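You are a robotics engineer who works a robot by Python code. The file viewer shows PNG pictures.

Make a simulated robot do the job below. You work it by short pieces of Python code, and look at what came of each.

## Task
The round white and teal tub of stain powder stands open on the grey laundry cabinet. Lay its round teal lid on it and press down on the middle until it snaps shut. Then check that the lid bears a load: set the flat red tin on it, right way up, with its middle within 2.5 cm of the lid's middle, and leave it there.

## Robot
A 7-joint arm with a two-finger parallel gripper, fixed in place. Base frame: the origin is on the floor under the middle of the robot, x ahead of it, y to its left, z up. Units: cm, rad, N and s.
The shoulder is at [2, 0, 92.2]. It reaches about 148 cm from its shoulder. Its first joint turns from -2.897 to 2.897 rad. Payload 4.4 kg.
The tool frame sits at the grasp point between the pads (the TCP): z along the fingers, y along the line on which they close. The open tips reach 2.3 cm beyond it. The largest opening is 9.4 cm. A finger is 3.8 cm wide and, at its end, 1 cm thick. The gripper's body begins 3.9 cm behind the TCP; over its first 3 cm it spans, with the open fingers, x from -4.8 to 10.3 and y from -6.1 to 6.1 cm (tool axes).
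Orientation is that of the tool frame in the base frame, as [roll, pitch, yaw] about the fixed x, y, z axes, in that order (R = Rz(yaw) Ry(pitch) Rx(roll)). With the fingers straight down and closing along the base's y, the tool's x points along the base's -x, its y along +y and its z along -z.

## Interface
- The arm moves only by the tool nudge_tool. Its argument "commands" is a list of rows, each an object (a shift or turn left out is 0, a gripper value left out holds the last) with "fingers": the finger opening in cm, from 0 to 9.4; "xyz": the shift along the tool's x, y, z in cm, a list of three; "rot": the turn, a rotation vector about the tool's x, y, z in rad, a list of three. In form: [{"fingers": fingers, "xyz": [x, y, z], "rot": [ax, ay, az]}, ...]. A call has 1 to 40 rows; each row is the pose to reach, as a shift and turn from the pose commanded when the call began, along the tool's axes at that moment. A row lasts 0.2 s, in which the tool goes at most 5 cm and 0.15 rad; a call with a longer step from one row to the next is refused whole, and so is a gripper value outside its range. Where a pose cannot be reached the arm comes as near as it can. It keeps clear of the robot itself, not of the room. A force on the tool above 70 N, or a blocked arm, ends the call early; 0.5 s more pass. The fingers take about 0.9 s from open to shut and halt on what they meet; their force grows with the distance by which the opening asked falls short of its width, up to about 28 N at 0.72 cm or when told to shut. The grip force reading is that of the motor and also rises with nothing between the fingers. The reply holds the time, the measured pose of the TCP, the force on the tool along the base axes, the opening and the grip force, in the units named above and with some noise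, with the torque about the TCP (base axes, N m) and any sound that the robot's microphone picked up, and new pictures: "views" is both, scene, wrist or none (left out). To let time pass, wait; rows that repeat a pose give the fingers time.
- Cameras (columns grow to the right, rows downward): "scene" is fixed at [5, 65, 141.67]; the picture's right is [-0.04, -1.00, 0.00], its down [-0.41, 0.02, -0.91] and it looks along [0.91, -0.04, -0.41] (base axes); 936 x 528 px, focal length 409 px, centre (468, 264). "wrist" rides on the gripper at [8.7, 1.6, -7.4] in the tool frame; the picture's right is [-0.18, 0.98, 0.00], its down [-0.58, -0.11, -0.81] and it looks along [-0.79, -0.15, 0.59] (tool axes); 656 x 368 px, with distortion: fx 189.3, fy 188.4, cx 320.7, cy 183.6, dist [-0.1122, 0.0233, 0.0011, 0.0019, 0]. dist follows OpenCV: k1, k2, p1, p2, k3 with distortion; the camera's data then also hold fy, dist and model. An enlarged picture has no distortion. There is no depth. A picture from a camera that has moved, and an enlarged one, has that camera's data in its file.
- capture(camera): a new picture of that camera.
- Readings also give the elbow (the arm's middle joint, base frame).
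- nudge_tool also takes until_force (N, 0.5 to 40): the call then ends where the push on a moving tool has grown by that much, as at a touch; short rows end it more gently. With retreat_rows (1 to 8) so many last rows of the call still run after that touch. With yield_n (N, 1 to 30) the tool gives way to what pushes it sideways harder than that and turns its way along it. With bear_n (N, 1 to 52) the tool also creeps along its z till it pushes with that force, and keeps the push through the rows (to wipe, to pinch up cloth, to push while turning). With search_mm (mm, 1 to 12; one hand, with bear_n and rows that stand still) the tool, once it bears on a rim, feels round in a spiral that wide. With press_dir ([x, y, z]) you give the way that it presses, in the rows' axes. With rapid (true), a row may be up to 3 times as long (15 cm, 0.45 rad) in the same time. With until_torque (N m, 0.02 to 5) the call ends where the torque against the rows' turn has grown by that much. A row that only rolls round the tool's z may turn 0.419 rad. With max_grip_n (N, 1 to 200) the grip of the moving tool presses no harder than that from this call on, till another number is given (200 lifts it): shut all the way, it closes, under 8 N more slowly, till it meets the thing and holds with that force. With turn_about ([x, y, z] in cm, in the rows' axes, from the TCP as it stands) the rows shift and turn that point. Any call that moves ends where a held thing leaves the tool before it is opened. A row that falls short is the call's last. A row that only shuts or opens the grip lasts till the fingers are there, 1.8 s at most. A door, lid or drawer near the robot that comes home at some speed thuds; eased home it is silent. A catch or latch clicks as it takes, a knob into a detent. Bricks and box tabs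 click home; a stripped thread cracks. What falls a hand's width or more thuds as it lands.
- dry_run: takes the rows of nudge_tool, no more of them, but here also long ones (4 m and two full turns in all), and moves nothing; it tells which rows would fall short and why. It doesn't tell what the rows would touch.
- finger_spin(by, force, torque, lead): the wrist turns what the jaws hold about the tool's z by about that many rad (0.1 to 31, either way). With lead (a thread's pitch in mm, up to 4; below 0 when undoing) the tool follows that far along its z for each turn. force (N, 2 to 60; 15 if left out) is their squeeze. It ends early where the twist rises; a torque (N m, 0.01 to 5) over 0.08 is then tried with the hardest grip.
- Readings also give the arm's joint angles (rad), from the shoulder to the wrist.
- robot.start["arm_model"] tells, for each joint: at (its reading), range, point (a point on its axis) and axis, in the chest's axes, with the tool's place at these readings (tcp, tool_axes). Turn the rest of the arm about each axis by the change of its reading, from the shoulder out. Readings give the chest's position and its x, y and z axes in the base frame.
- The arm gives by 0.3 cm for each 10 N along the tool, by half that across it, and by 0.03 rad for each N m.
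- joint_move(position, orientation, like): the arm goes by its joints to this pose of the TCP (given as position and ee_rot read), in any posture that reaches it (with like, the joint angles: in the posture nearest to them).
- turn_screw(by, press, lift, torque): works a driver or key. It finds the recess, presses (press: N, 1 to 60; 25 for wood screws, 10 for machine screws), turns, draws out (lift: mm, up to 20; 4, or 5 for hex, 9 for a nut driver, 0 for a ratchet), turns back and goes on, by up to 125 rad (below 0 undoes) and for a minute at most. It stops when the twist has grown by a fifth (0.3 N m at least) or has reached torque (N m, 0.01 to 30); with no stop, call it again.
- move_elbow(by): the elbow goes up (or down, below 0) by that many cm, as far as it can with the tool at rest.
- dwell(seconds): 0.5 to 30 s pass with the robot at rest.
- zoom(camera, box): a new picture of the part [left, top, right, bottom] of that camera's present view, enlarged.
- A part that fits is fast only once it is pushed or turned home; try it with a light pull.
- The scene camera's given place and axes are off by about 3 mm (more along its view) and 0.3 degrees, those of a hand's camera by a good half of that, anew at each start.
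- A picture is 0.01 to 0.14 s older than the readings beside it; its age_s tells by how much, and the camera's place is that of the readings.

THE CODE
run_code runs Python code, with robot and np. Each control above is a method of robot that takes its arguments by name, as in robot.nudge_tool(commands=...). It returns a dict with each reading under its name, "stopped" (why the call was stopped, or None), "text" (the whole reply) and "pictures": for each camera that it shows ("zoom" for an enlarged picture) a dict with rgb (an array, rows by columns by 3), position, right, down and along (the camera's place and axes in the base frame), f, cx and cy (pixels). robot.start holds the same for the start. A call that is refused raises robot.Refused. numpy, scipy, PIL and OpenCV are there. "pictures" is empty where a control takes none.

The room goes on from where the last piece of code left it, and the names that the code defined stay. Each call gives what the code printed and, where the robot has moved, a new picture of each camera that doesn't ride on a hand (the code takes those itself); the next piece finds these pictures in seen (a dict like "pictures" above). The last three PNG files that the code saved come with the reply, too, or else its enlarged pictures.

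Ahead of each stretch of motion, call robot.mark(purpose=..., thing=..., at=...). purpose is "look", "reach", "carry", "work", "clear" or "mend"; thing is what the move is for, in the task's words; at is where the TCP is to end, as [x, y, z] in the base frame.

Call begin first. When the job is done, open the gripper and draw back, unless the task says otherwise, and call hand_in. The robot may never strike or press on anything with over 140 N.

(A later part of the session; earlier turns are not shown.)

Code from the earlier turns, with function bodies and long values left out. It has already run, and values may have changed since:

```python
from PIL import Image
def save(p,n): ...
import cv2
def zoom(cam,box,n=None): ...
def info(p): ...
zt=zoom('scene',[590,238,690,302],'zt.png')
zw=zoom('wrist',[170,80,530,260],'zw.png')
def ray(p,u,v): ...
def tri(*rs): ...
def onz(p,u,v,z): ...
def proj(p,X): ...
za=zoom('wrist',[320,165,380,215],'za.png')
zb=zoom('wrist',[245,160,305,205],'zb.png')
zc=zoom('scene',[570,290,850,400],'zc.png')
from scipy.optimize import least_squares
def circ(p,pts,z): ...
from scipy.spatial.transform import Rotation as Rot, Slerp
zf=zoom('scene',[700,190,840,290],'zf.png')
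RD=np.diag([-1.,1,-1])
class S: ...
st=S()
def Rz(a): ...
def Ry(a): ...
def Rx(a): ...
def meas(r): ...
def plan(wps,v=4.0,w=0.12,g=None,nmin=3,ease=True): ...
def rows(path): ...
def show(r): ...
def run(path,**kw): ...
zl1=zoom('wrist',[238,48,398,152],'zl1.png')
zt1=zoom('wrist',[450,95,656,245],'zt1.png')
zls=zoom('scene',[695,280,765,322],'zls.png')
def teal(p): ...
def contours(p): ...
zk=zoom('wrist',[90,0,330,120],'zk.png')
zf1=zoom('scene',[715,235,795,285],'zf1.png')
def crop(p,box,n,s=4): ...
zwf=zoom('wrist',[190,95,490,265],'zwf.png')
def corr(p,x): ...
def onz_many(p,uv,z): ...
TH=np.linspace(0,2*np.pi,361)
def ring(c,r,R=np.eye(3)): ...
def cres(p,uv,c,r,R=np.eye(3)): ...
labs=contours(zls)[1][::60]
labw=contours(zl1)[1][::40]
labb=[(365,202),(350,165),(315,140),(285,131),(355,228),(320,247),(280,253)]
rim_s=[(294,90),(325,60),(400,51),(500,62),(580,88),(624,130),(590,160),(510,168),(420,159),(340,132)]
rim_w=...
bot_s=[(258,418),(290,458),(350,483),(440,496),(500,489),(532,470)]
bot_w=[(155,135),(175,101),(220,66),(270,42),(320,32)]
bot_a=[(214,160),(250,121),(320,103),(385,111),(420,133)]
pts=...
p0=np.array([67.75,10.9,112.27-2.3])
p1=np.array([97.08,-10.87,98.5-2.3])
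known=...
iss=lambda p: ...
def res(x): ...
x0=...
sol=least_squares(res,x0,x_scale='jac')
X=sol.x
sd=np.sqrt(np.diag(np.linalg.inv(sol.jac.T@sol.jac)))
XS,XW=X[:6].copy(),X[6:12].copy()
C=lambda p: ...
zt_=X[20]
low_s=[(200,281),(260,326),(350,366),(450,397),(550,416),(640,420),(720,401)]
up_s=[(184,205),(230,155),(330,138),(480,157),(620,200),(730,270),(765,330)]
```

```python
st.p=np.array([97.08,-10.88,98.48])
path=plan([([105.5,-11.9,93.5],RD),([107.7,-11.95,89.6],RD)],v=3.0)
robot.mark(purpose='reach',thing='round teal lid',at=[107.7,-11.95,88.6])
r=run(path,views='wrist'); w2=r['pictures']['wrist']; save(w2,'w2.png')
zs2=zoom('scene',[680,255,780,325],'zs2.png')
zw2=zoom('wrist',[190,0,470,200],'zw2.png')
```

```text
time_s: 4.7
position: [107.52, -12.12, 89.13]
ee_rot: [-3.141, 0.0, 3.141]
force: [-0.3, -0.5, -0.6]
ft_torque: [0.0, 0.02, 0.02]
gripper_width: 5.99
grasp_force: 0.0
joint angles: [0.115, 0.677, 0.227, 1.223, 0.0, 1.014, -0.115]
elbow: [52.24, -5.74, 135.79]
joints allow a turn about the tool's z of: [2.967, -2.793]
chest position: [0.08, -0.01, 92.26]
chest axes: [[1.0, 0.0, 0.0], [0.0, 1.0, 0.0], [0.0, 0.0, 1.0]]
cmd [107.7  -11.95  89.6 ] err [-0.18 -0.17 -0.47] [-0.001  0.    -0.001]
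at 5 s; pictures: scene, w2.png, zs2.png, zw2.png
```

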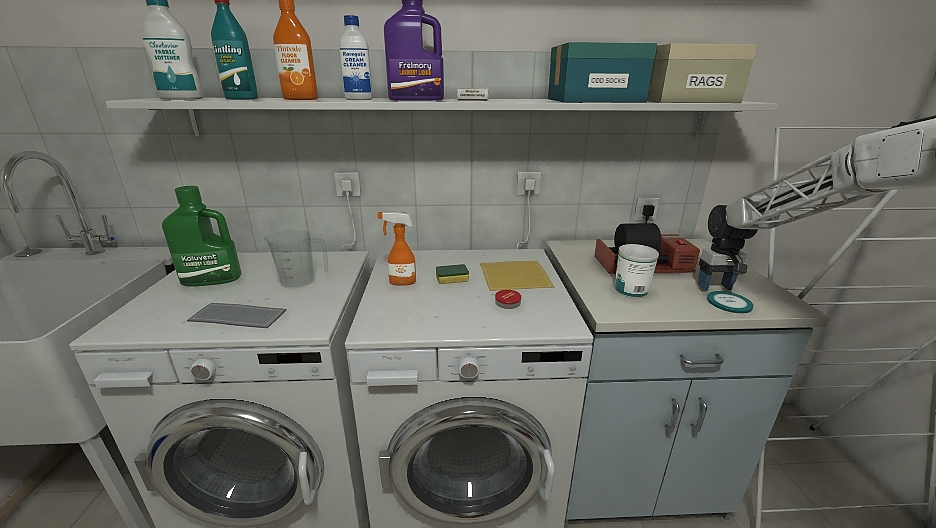

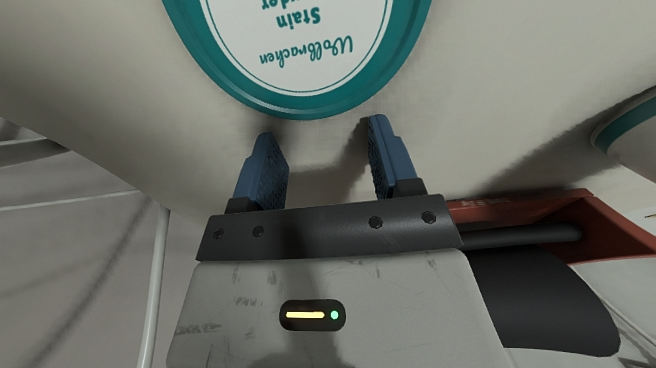

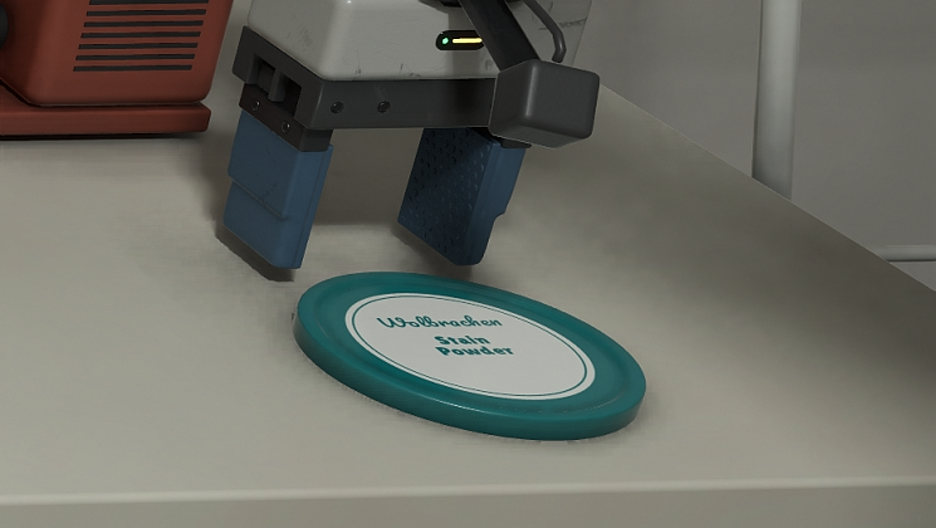

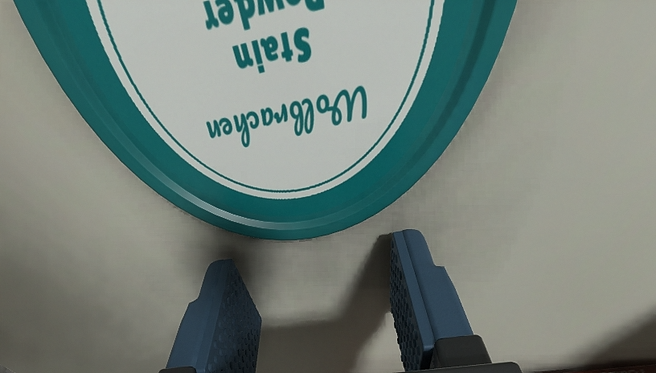

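```python
st.p=np.array([107.62,-12.07,89.12])
lab2=[(116,2),(135,60),(170,130),(220,183),(280,199),(340,176),(400,110),(430,50),(441,3)]
for zz in (86.6,86.76,86.9,87.0): print(zz,circ(C(zw2),lab2,zz))
print(tri(ray(C(zw2),367,112),ray(C(zl1),399,271),ray(C(zls),318,218)))
```

```text
86.6 (array([100.46, -11.79]), np.float64(7.22), array([-0.04, -0.1 ,  0.  ,  0.2 ,  0.07, -0.22, -0.16,  0.07,  0.16]))
86.76 (array([100.43, -11.77]), np.float64(7.11), array([-0.04, -0.1 ,  0.  ,  0.19,  0.07, -0.21, -0.16,  0.07,  0.15]))
86.9 (array([100.41, -11.75]), np.float64(7.01), array([-0.04, -0.09,  0.  ,  0.19,  0.07, -0.21, -0.16,  0.07,  0.15]))
87.0 (array([100.39, -11.74]), np.float64(6.94), array([-0.04, -0.09,  0.  ,  0.19,  0.07, -0.21, -0.16,  0.07,  0.15]))
(array([102.03,  -9.73,  86.77]), [0.02, 0.01, 0.01])
at 5 s; pictures: none, as the robot has not moved
```

```python
path=plan([([107.1,-12.0,88.65],RD),([101.0,-11.95,88.65],RD)],v=0.5)
robot.mark(purpose='work',thing='round teal lid',at=[101.0,-11.95,88.65])
r=run(path,views='wrist',until_force=8); w3=r['pictures']['wrist']; save(w3,'w3.png')
zs3=zoom('scene',[700,270,800,340],'zs3.png')
```

```text
time_s: 8.5
position: [101.01, -12.15, 88.65]
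ee_rot: [-3.141, 0.0, 3.141]
force: [0.7, -0.9, 0.1]
ft_torque: [-0.01, -0.01, 0.0]
gripper_width: 5.99
grasp_force: 0.0
joint angles: [0.12, 0.567, 0.279, 1.361, 0.0, 0.934, -0.12]
elbow: [48.16, -5.3, 139.42]
joints allow a turn about the tool's z of: [3.142, -2.793]
chest position: [0.08, -0.01, 92.26]
chest axes: [[1.0, 0.0, 0.0], [0.0, 1.0, 0.0], [0.0, 0.0, 1.0]]
cmd [101.   -11.95  88.65] err [ 0.01 -0.2   0.  ] [-0.001  0.    -0.001]
at 8 s; pictures: scene, w3.png, zs3.png
```

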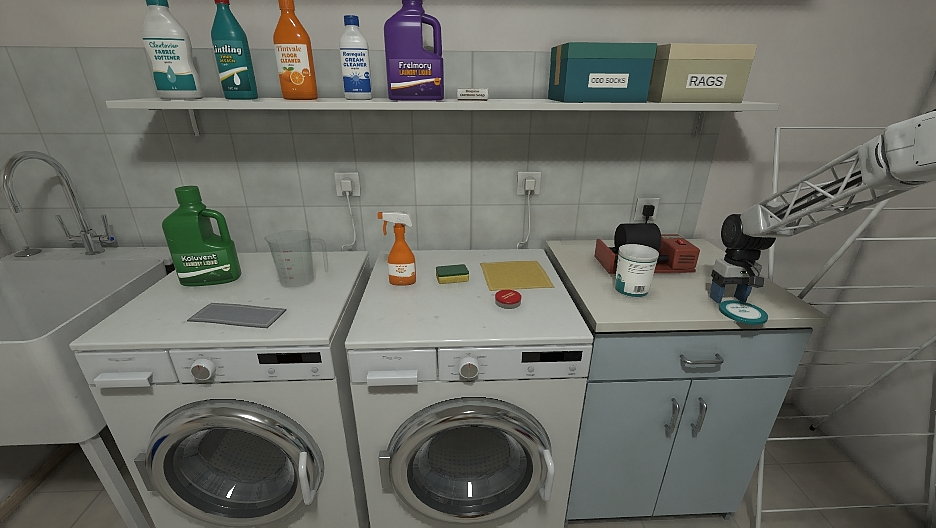

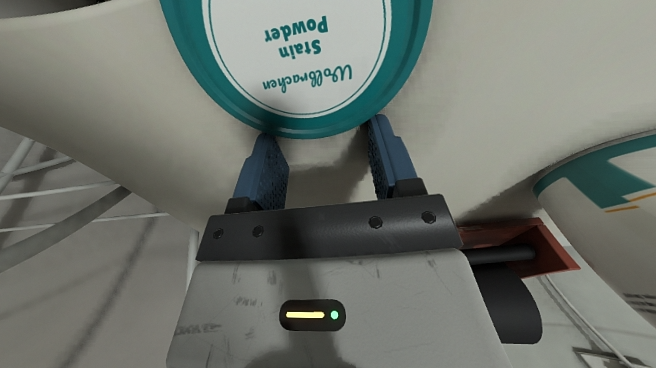

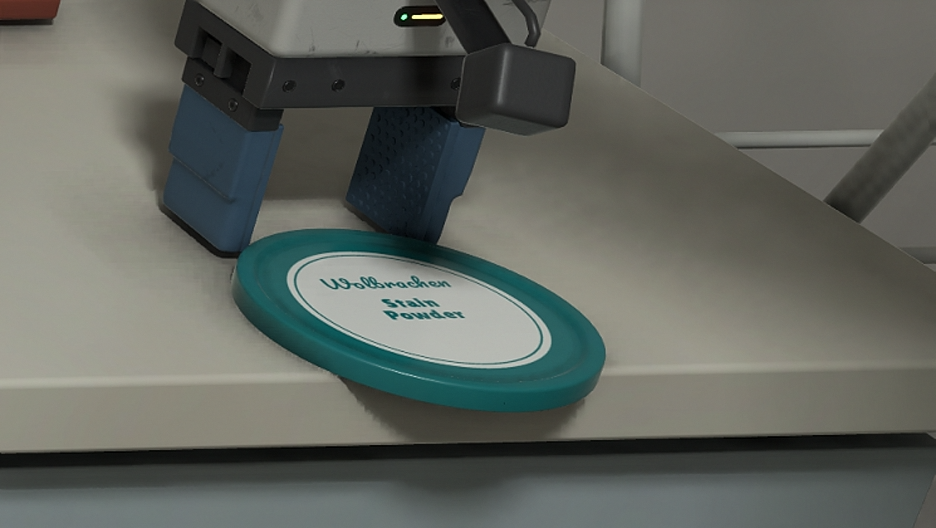

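```python
cs=contours(zs3); a=circ(C(zs3),cs[1][::10],86.77); print(a[0],a[1],a[2].std())
LC=np.array([a[0][0],a[0][1],86.5]); RL=5.54
def ori(yaw,pitch,roll=np.pi/2): # pitch: 0 fingers down, pi/2 fingers level
    return Rz(yaw)@Ry(-pitch)@Rz(roll)@RD
yw=np.arctan2(LC[1],LC[0]-2); dv=np.array([np.cos(yw),np.sin(yw),0]); RH=ori(yw,np.pi/2); print(yw,RH)
pre=LC-dv*(RL+2.3+2.0)
def bez(P,s):
    P=[np.array(p,float) for p in P]
    while len(P)>1: P=[a+(b-a)*s for a,b in zip(P[:-1],P[1:])]
    return P[0]
def ramp(s,a=0.2):
    s=np.clip(s,0,1); k=1/(1-a)
    return k*s*s/(2*a) if s<a else (1-k*(1-s)**2/(2*a) if s>1-a else k*(s-a/2))
N=25; path=[]
for i in range(1,N+1):
    s=i/N; p=bez([st.p,st.p+[1.5,0,12],pre+[-5,0,13],pre],ramp(s,.15)); u=ramp((s-0.08)/0.88,.18)
    path.append((p,ori(yw,u*np.pi/2,-yw+u*(np.pi/2+yw)),6.0 if s<0.3 else 3.0))
def hand_pts(g):
    f=[[x,sy*(g/2+t),z] for x in (-1.9,1.9) for sy in (-1,1) for t,z in ((0,2.3),(1,2.3),(1.5,0),(1.8,-3.9))]
    b=[[x,y,z] for x in (-4.8,4.8,10.3) for y in (-6.1,6.1) for z in (-3.9,-10)]+[[x,y,z] for x in (-7,7) for y in (-7,7) for z in (-12,-24)]
    return np.array(f+b)
def clear(path):
    o=[]
    for p,R,g in path:
        H=p+hand_pts(g or 3)@R.T
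        d=np.sqrt(np.maximum(88.8-H[:,0],0)**2+np.maximum(H[:,2]-87,0)**2); o.append(round(d.min(),1))
    return np.array(o)
print(clear(path)); print(robot.dry_run(commands=rows(path))['text'])
```

```text
[ 94.66 -11.97] 7.99 0.03353402190026769
-0.12847047081395538 [[-0.128 -0.     0.992]
 [-0.992  0.    -0.128]
 [-0.    -1.    -0.   ]]
[0.  0.2 1.2 2.4 3.5 4.4 5.  5.7 6.  6.2 6.3 6.2 6.  5.7 5.3 4.9 4.4 4.  3.6 3.  2.4 2.  1.7 1.5 1.4]
every row is in reach
at 8 s; pictures: scene
```

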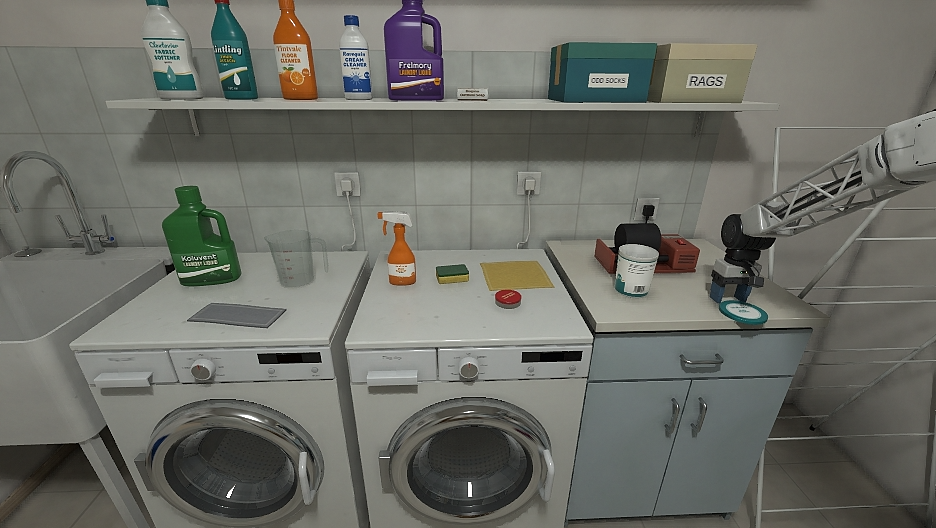

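```python
pre=LC-dv*(RL+2.3+2.5)
N=25; path=[]
for i in range(1,N+1):
    s=i/N; p=bez([st.p,st.p+[3,0,12],pre+[-6,0,13],pre],ramp(s,.15)); u=ramp((s-0.1)/0.88,.18)
    path.append((p,ori(yw,u*np.pi/2,-yw+u*(np.pi/2+yw)),6.0 if s<0.3 else 3.0))
print(clear(path))
robot.mark(purpose='reach',thing='round teal lid',at=(LC-dv*(RL+2.3-1.1)).tolist())
r=run(path,views='wrist'); w4=r['pictures']['wrist']; save(w4,'w4.png')
zs4=zoom('scene',[700,270,880,390],'zs4.png')
zw4=zoom('wrist',[240,20,440,170],'zw4.png')
```

```text
[0.  0.2 1.3 2.5 3.6 4.5 5.1 5.8 6.1 6.3 6.4 6.3 6.1 5.7 5.3 5.  4.8 4.5 4.2 3.7 3.1 2.7 2.3 2.  1.9]
time_s: 13.7
position: [84.46, -10.75, 86.4]
ee_rot: [-1.568, -0.002, -1.703]
force: [-1.1, -0.7, -0.6]
ft_torque: [-0.02, 0.05, -0.02]
gripper_width: 2.99
grasp_force: 0.1
joint angles: [0.127, 0.187, 0.742, 1.806, 0.003, -1.166, -1.573]
elbow: [38.06, -4.6, 141.77]
joints allow a turn about the tool's z of: [4.538, -1.396]
chest position: [0.08, -0.01, 92.26]
chest axes: [[1.0, 0.0, 0.0], [0.0, 1.0, 0.0], [0.0, 0.0, 1.0]]
cmd [ 84.41 -10.65  86.5 ] err [ 0.05 -0.1  -0.1 ] [-0.002 -0.003 -0.004]
at 14 s; pictures: scene, w4.png, zs4.png, zw4.png
```

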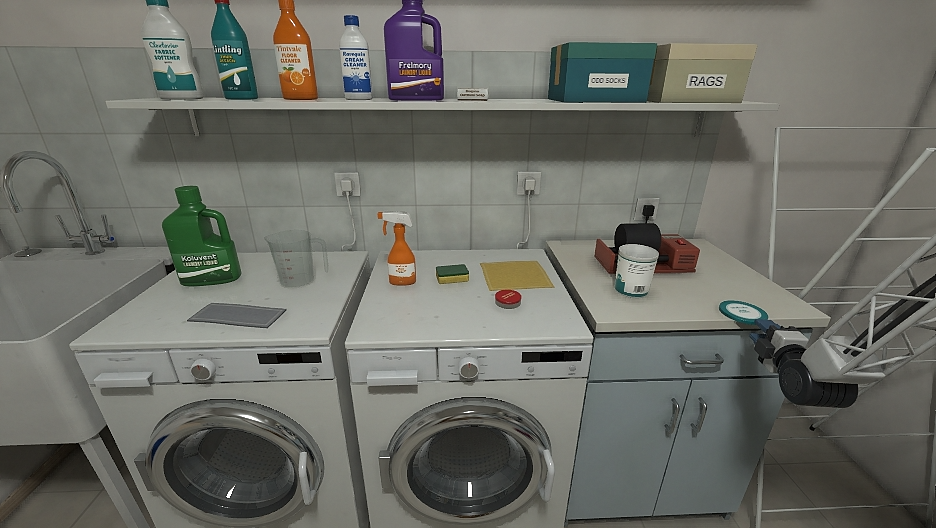

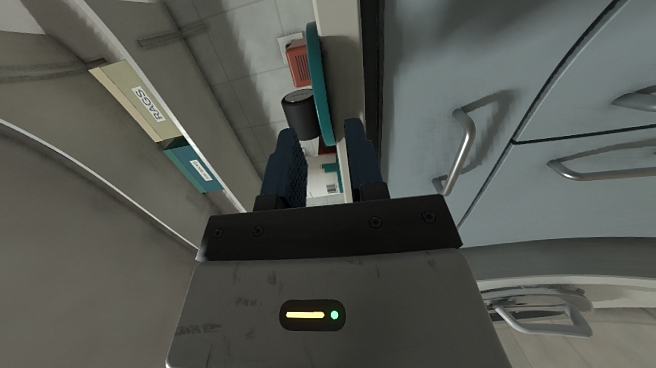

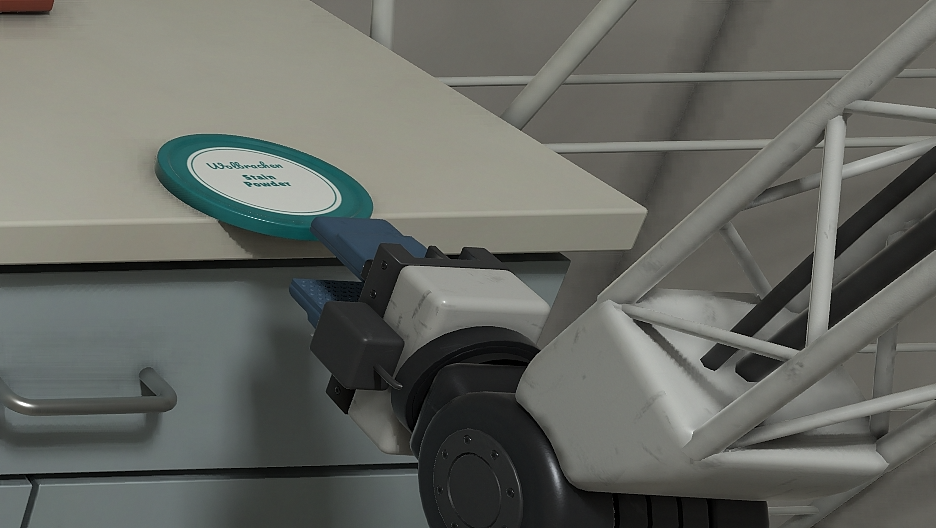

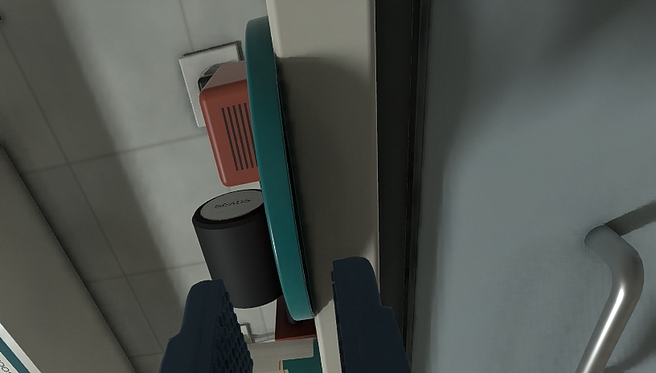

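```python
def overlay(p,curves,n,rot=False,gain=1.0,s=2):
    im=np.clip(np.asarray(p['rgb']).astype(float)*gain,0,255).astype(np.uint8)
    im=cv2.resize(im,None,fx=s,fy=s,interpolation=cv2.INTER_CUBIC)
    cols=[(255,0,0),(255,255,0),(255,0,255),(0,255,0),(0,128,255)]
    for k,c in enumerate(curves):
        q=(proj(C(p),c)+0.5)*s-0.5
        for u,v in q[::2]:
            if 0<=u<im.shape[1] and 0<=v<im.shape[0]: cv2.circle(im,(int(round(u)),int(round(v))),1,cols[k%5],-1)
    if rot: im=np.ascontiguousarray(np.rot90(im,-1))
    Image.fromarray(im).save(n)
overlay(zw4,[ring([LC[0],LC[1],86.05],RL),ring([LC[0],LC[1],86.92],RL)],'o4.png',rot=True,gain=1.6)
a=circ(C(zs4),contours(zs4)[1][::10],86.77); print(a[0],a[1],a[2].std())
```

```text
[ 94.64 -11.98] 8.06 0.038577652781340226
at 14 s; pictures: o4.png
```

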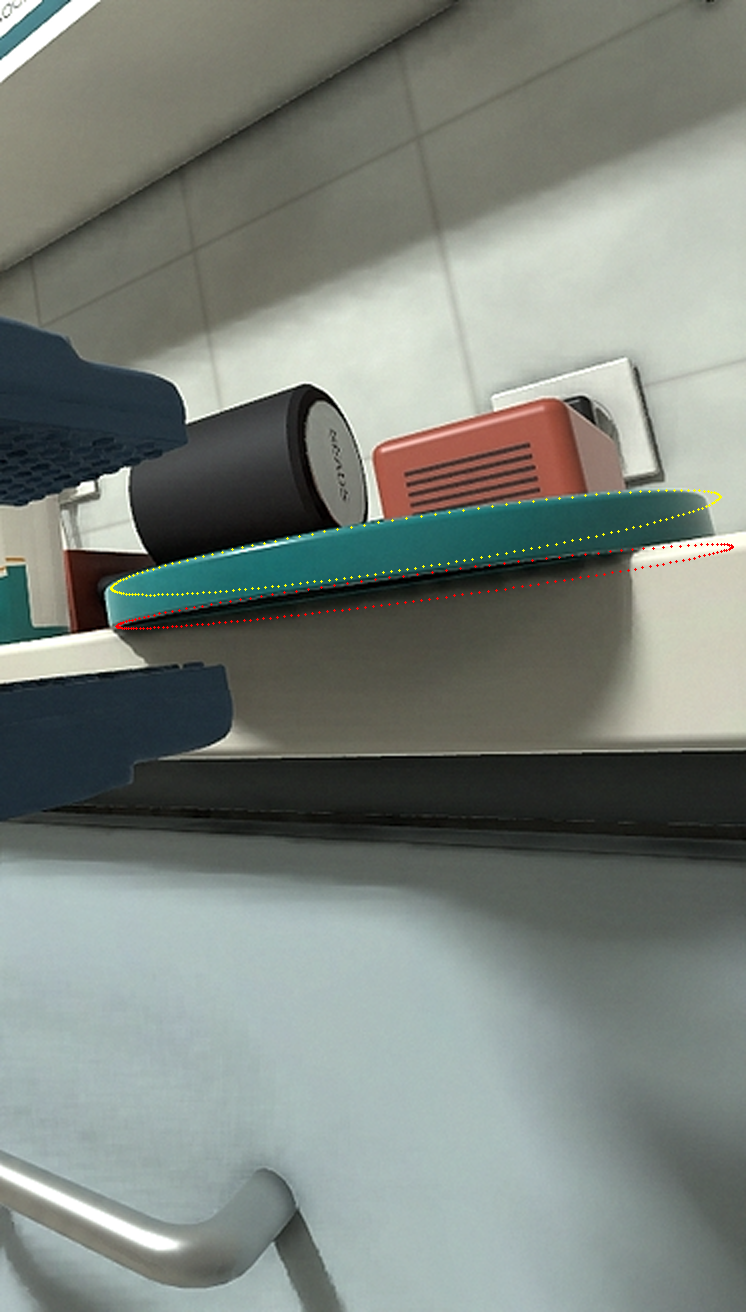

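```python
gp=LC-dv*(RL+2.3-1.2)+[0,0.1,0.1]
path=plan([(gp,RH)],v=1.2,g=2.2)+[(gp,RH,0.0)]
r=run(path,views='wrist',max_grip_n=20); w5=r['pictures']['wrist']
zs5=zoom('scene',[705,285,805,350],'zs5.png')
zw5=zoom('wrist',[240,20,440,190]); overlay(zw5,[ring([LC[0],LC[1],86.05],RL),ring([LC[0],LC[1],86.92],RL)],'o5.png',rot=True,gain=1.6)
```

```text
time_s: 16.2
position: [88.1, -11.0, 86.68]
ee_rot: [-1.568, -0.002, -1.703]
force: [-0.1, 0.4, 0.4]
ft_torque: [0.0, -0.02, 0.02]
gripper_width: 0.84
grasp_force: 18.8
joint angles: [0.126, 0.225, 0.724, 1.749, 0.005, -1.129, -1.574]
elbow: [39.47, -4.79, 140.72]
joints allow a turn about the tool's z of: [4.538, -1.396]
chest position: [0.08, -0.01, 92.26]
chest axes: [[1.0, 0.0, 0.0], [0.0, 1.0, 0.0], [0.0, 0.0, 1.0]]
cmd [ 88.07 -11.02  86.6 ] err [0.03 0.02 0.08] [-0.002 -0.003 -0.004]
at 16 s; pictures: scene, zs5.png, o5.png
```

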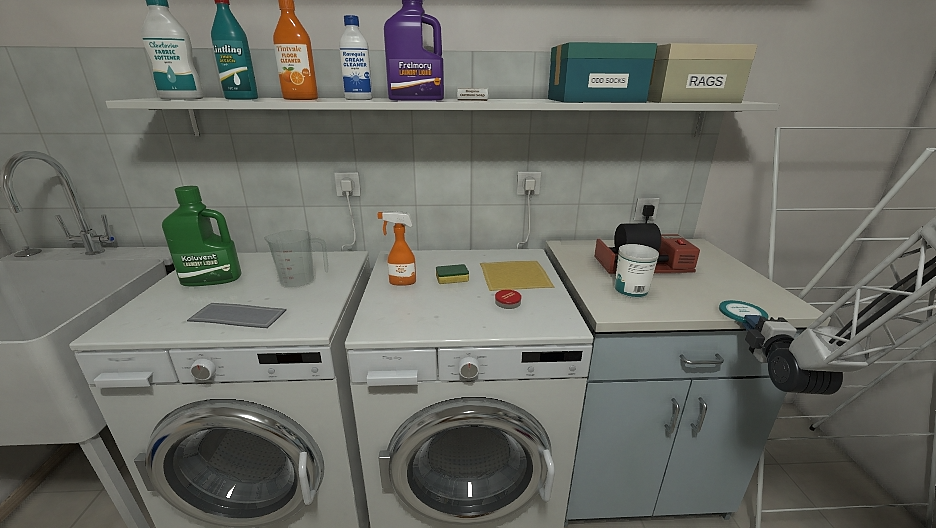

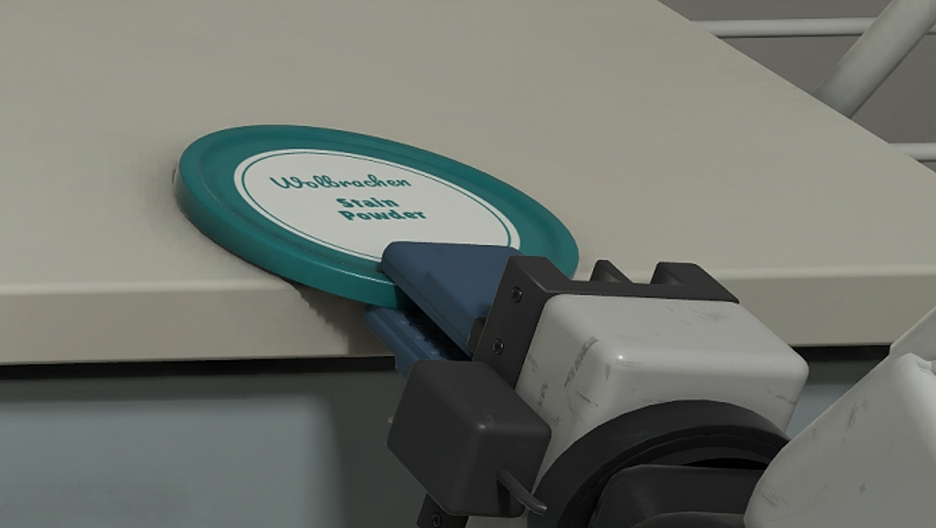

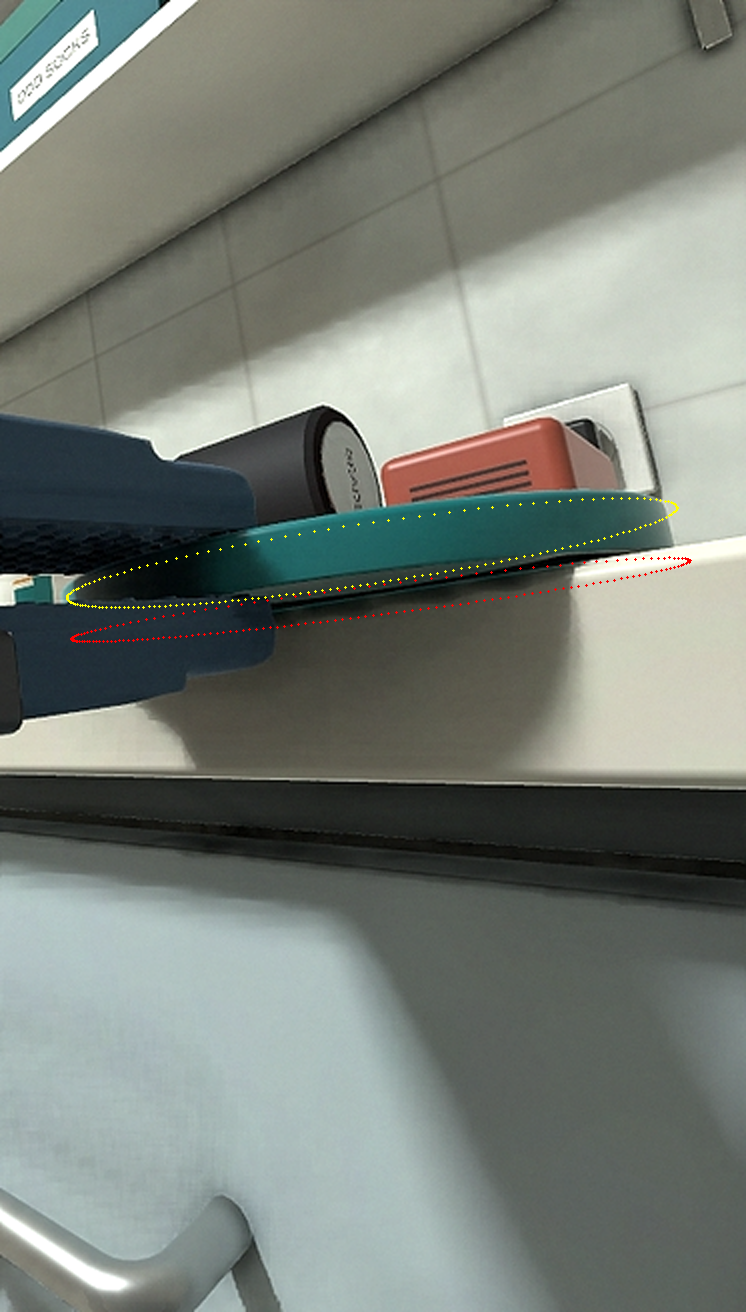

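```python
TUB=np.array([108.06,12.37,98.49]); RT=5.25
robot.mark(purpose='carry',thing='round teal lid',at=[102.0,10.0,100.5])
path=plan([(gp+[0.5,0.3,4.5],RH)],v=1.5)
r=run(path,views='wrist'); w6=r['pictures']['wrist']; r6=r
zs6=zoom('scene',[705,268,805,333],'zs6.png')
mp,mR=meas(r)
def lidrings(mp,mR,ct=(0,0,6.64),tilt=(0,0)):
    Rl=mR@Rot.from_rotvec([tilt[0],0,tilt[1]]).as_matrix()@np.array([[1,0,0],[0,0,-1],[0,1,0.]])  # lid z = -tool y
    c=mp+mR@np.array(ct); n=Rl[:,2]
    return c,Rl,[ring(c-0.44*n,RL,Rl),ring(c+0.40*n,RL,Rl),ring(c+0.28*n,3.97,Rl)]
zw6=zoom('wrist',[240,20,440,190]); overlay(zw6,lidrings(mp,mR)[2][:2],'o6.png',rot=True,gain=1.6); overlay(zs6,lidrings(mp,mR)[2],'os6.png',s=1)
```

```text
time_s: 17.9
position: [88.65, -10.81, 91.09]
ee_rot: [-1.568, -0.002, -1.703]
force: [0.1, -0.3, -0.3]
ft_torque: [0.0, 0.0, 0.05]
gripper_width: 0.89
grasp_force: 19.4
joint angles: [0.122, 0.182, 0.695, 1.761, 0.01, -1.068, -1.578]
elbow: [36.91, -4.26, 143.5]
joints allow a turn about the tool's z of: [4.538, -1.396]
chest position: [0.08, -0.01, 92.26]
chest axes: [[1.0, 0.0, 0.0], [0.0, 1.0, 0.0], [0.0, 0.0, 1.0]]
cmd [ 88.57 -10.72  91.1 ] err [ 0.08 -0.09 -0.01] [-0.002 -0.003 -0.004]
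at 18 s; pictures: scene, zs6.png, o6.png, os6.png
```

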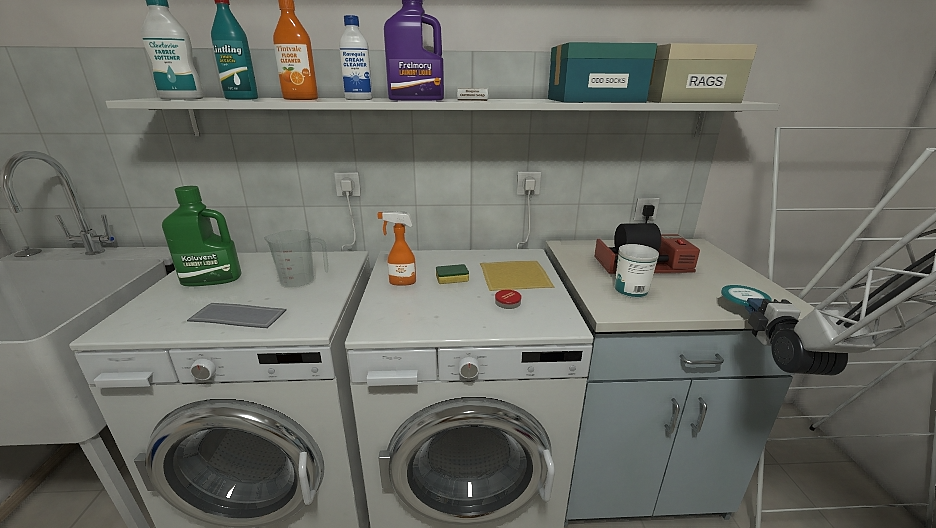

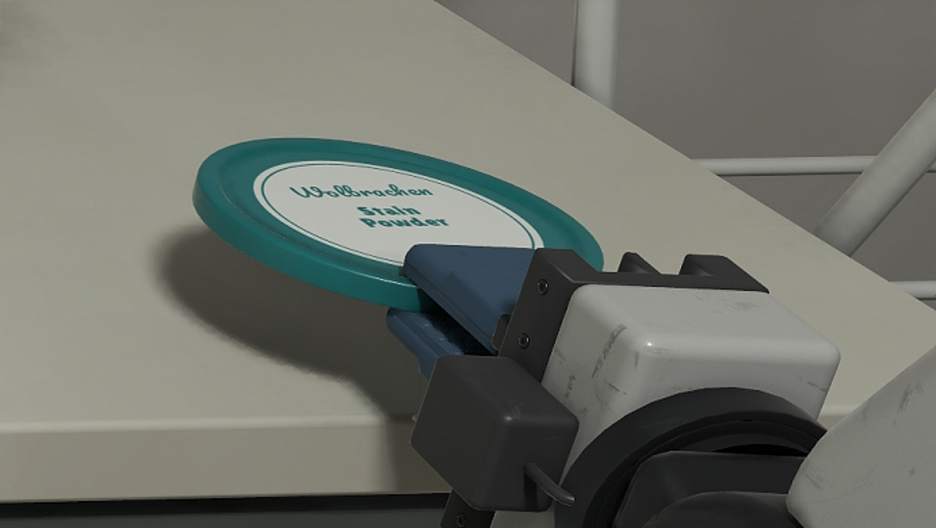

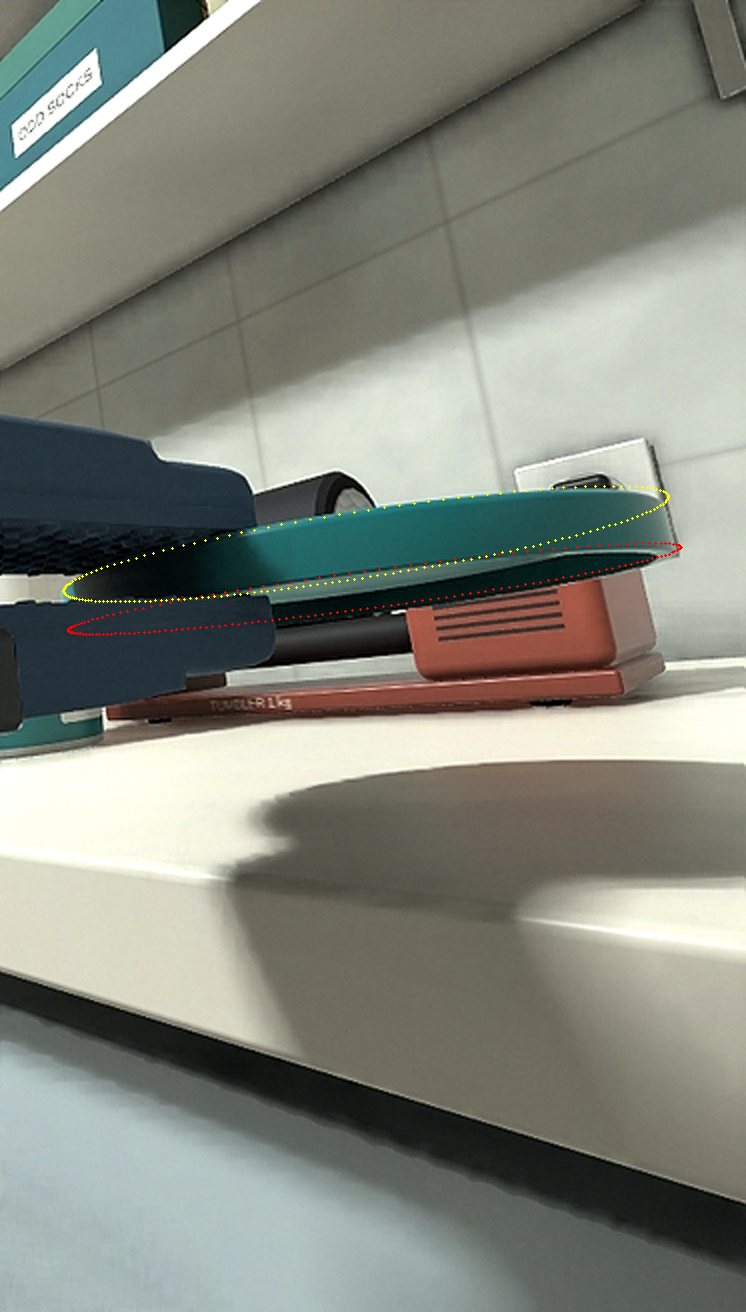

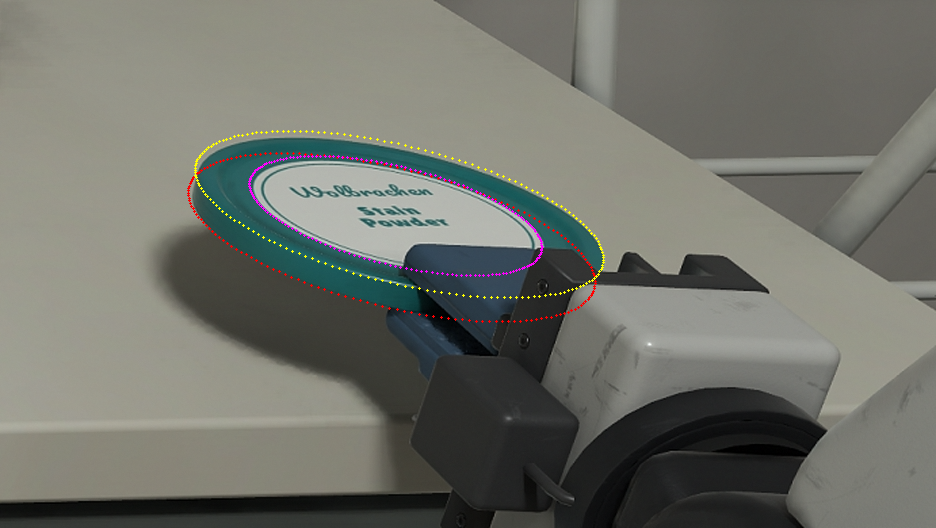

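```python
yw2=0.40; th=0.16; d2=np.array([np.cos(yw2),np.sin(yw2),0]); l2=np.array([-d2[1],d2[0],0]); R2=ori(yw2,np.pi/2-th)
hov=np.r_[(TUB-6.2*d2)[:2],102.3]
N=18; path=[]
for i in range(1,N+1):
    s=ramp(i/N,.3); p=bez([st.p,st.p+[1,1,11],hov+[-6,-9,3],hov],s)
    R=ori(yw+(yw2-yw)*s,np.pi/2-th*s); path.append((p,R,None))
    rg=lidrings(p,R)[2][0]; dd=np.maximum(np.linalg.norm(rg[:,:2]-TUB[:2],axis=1)-RT,0); print(round(np.hypot(dd,np.maximum(rg[:,2]-TUB[2],0)).min(),1),end=' ')
print(clear([(p,R,1) for p,R,g in path])); t=robot.dry_run(commands=rows(path))['text']; print(t)
assert 'every row' in t
r=run(path,views='wrist'); w7=r['pictures']['wrist']; r7=r; mp,mR=meas(r)
zs7=zoom('scene',[600,228,700,293],'zs7.png')
zw7=zoom('wrist',[240,20,440,190]); overlay(zw7,[],'zw7.png',rot=True,gain=1.2); overlay(zw7,lidrings(mp,mR,(0,.09,6.64),(-.018,0))[2][:2]+[ring(TUB,RT)],'o7.png',rot=True,gain=1.2)
```

```text
16.3 16.2 15.8 15.1 14.0 12.4 10.6 8.5 6.5 4.5 3.2 3.0 2.8 2.5 2.1 1.7 1.5 1.5 [ 2.3  3.   3.5  3.7  4.6  5.8  6.9  8.1  9.2 10.  10.5 10.8 10.8 10.6 10.4 10.1 10.   9.9]
every row is in reach
time_s: 21.7
position: [102.42, 9.88, 102.25]
ee_rot: [-1.725, 0.001, -1.173]
force: [0.0, 0.6, -0.2]
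ft_torque: [0.04, 0.02, 0.0]
gripper_width: 0.89
grasp_force: 18.8
joint angles: [-0.038, 0.274, 0.51, 1.567, -0.574, -0.696, -1.168]
elbow: [38.46, 1.28, 145.33]
joints allow a turn about the tool's z of: [4.189, -1.92]
chest position: [0.08, -0.01, 92.26]
chest axes: [[1.0, 0.0, 0.0], [0.0, 1.0, 0.0], [0.0, 0.0, 1.0]]
cmd [102.35   9.96 102.3 ] err [ 0.07 -0.08 -0.05] [ 0.003 -0.005 -0.002]
at 22 s; pictures: scene, zs7.png, zw7.png, o7.png
```

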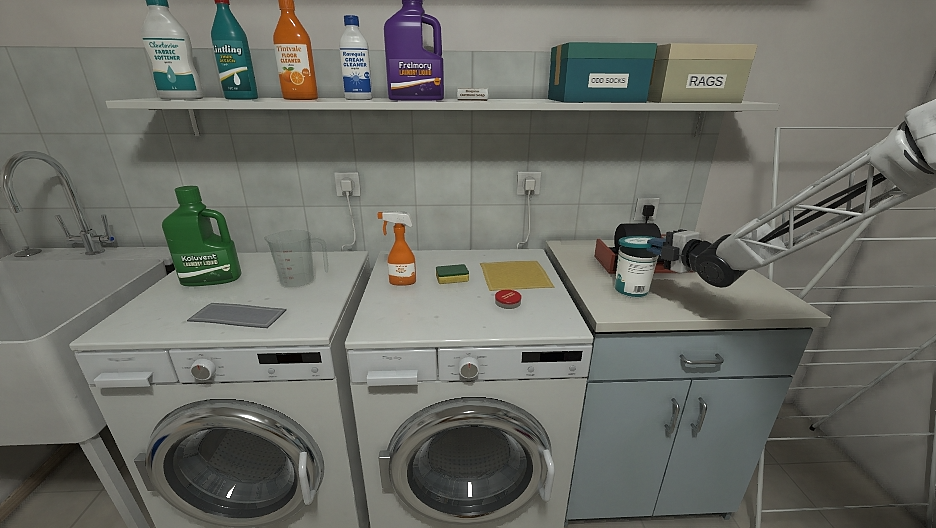

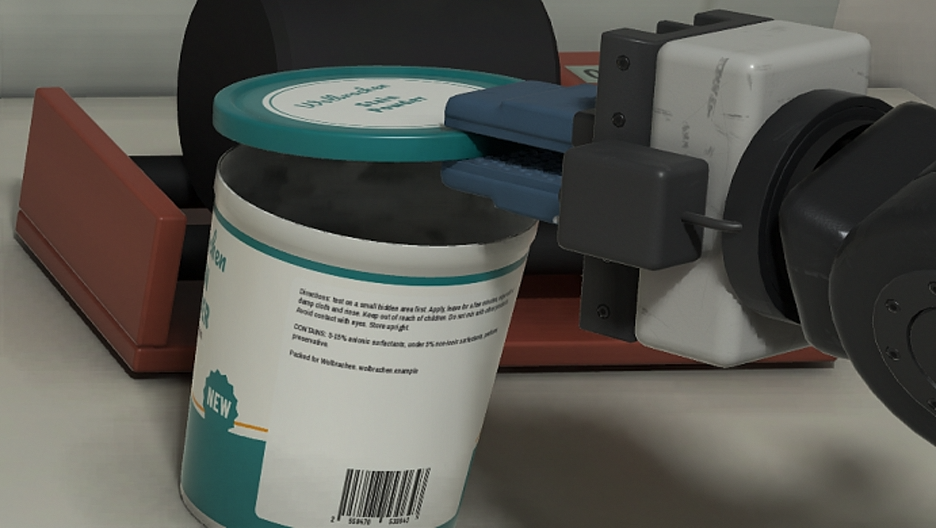

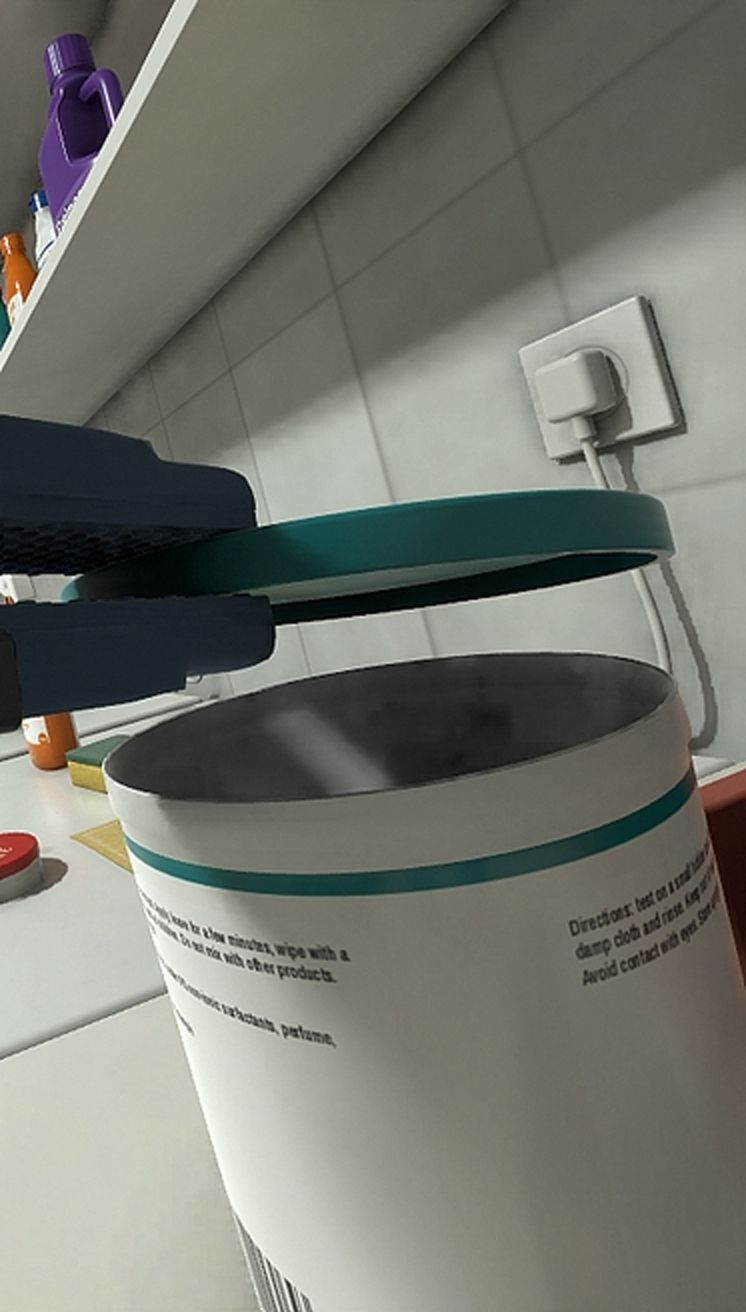

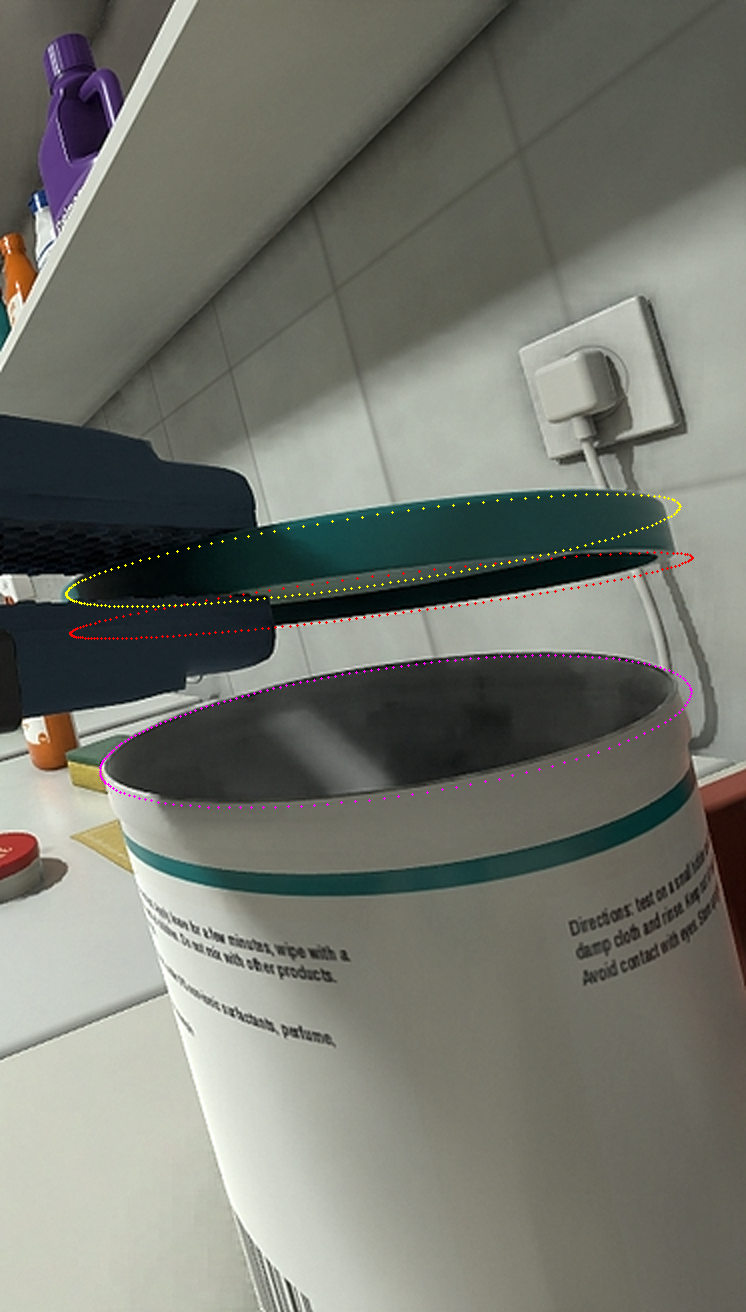

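```python
from scipy.ndimage import map_coordinates, gaussian_filter
def unrot(pts,H=746): return np.array([((y+.5)/2-.5,(H-1-x+.5)/2-.5) for x,y in pts])
def snap(p,uv,c,r,R=np.eye(3),w=2.5):
    im=np.asarray(p['rgb']).astype(float); q=proj(C(p),ring(c,r,R)); out=[]
    ims=[gaussian_filter(im[...,k],0.7) for k in range(3)]
    for a in np.asarray(uv,float):
        i=np.argmin(((q[:-1]-a)**2).sum(1)); t=q[i+1]-q[i]; t/=np.linalg.norm(t); n=np.array([-t[1],t[0]])
        s=np.arange(-w,w+.01,.1); g=0
        for I in ims:
            pr=np.mean([map_coordinates(I,[a[1]+s*n[1]+k*t[1],a[0]+s*n[0]+k*t[0]],order=3) for k in (-1,0,1)],0); g=g+np.gradient(pr)**2
        out.append(a+n*s[np.argmax(g)])
    return np.array(out)
c0,Rl0,_=lidrings(mp,mR,(0,.09,6.64),(-.018,0))
tw=snap(zw7,unrot([(104,768),(130,740),(200,708),(300,681),(400,663),(500,654),(600,654),(650,663),(677,683),(650,714),(580,746),(500,769),(400,788),(300,800),(200,801),(130,790)]),TUB,RT,w=1.5)
lw=snap(zw7,unrot([(677,552),(640,549),(300,587),(400,570),(500,558),(600,551),(280,624),(400,609),(500,594),(600,576),(660,562)]),c0-.44*Rl0[:,2],RL,Rl0,w=1.5)
ls=snap(zs7,[(213,122),(230,139),(280,153),(340,160),(400,162),(450,161)],c0-.44*Rl0[:,2],RL,Rl0)
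lab7=snap(zs7,[(263,102),(285,87),(330,79),(390,77),(440,80),(475,86),(285,116),(330,125),(390,128),(435,127)],c0+.28*Rl0[:,2],3.97,Rl0)
ts=snap(zs7,[(217,170),(228,151),(235,192),(280,217),(350,238),(430,246),(490,243),(525,233)],TUB,RT)
def res2(x):
    T=x[:3];rt=x[3];c=x[4:7];Rl=Rot.from_rotvec([x[7],x[8],0]).as_matrix()@Rl0;n=Rl[:,2];rl=x[9]
    cs_=lambda p: corr(C(p),np.r_[x[10],x[11],0,0,0,0])
    return np.concatenate([cres(C(zw7),tw,T,rt)/.7,cres(cs_(zs7),ts,T,rt),cres(cs_(zt),rim_s,T,rt+.03),cres(C(zw7),lw,c-.44*n,rl,Rl)/.7,cres(cs_(zs7),ls,c-.44*n,rl,Rl),cres(cs_(zs7),lab7,c+x[12]*n,3.97,Rl),x[10:12]/.1,[(rl-5.54)/.04,(x[12]-.28)/.05]])
s2=least_squares(res2,np.r_[TUB,RT,c0,0,0,RL,0,0,.28],x_scale='jac'); x=s2.x; print(s2.cost,len(s2.fun)); print(x); print(np.sqrt(np.diag(np.linalg.inv(s2.jac.T@s2.jac))))
Rl=Rot.from_rotvec([x[7],x[8],0]).as_matrix()@Rl0; n=Rl[:,2]; cb=x[4:7]-.44*n
print('normal fwd,left',n@d2,n@l2,'bottom centre rel tub fwd,left,up',(cb-x[:3])@d2,(cb-x[:3])@l2,(cb-x[:3])[2]); print('in tool',mR.T@(x[4:7]-mp))
za7=zoom('wrist',[300,15,380,75]); overlay(za7,[],'za7.png',rot=True,gain=2.0)
zb7=zoom('wrist',[290,55,400,135]); overlay(zb7,[],'zb7.png',rot=True,gain=2.5)
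```

```text
46.72239699544288 65
[108.076  12.479  98.556   5.18  108.362  12.511 101.21   -0.     -0.006   5.499  -0.096  -0.03    0.303]
[0.035 0.039 0.014 0.013 0.056 0.04  0.014 0.002 0.002 0.025 0.056 0.011 0.017]
normal fwd,left 0.16550466424835322 0.0011193829690759967 bottom centre rel tub fwd,left,up 0.20261280344489027 -0.08216912744098012 2.2199671178629075
in tool [-0.123  0.03   6.58 ]
at 22 s; pictures: za7.png, zb7.png
```

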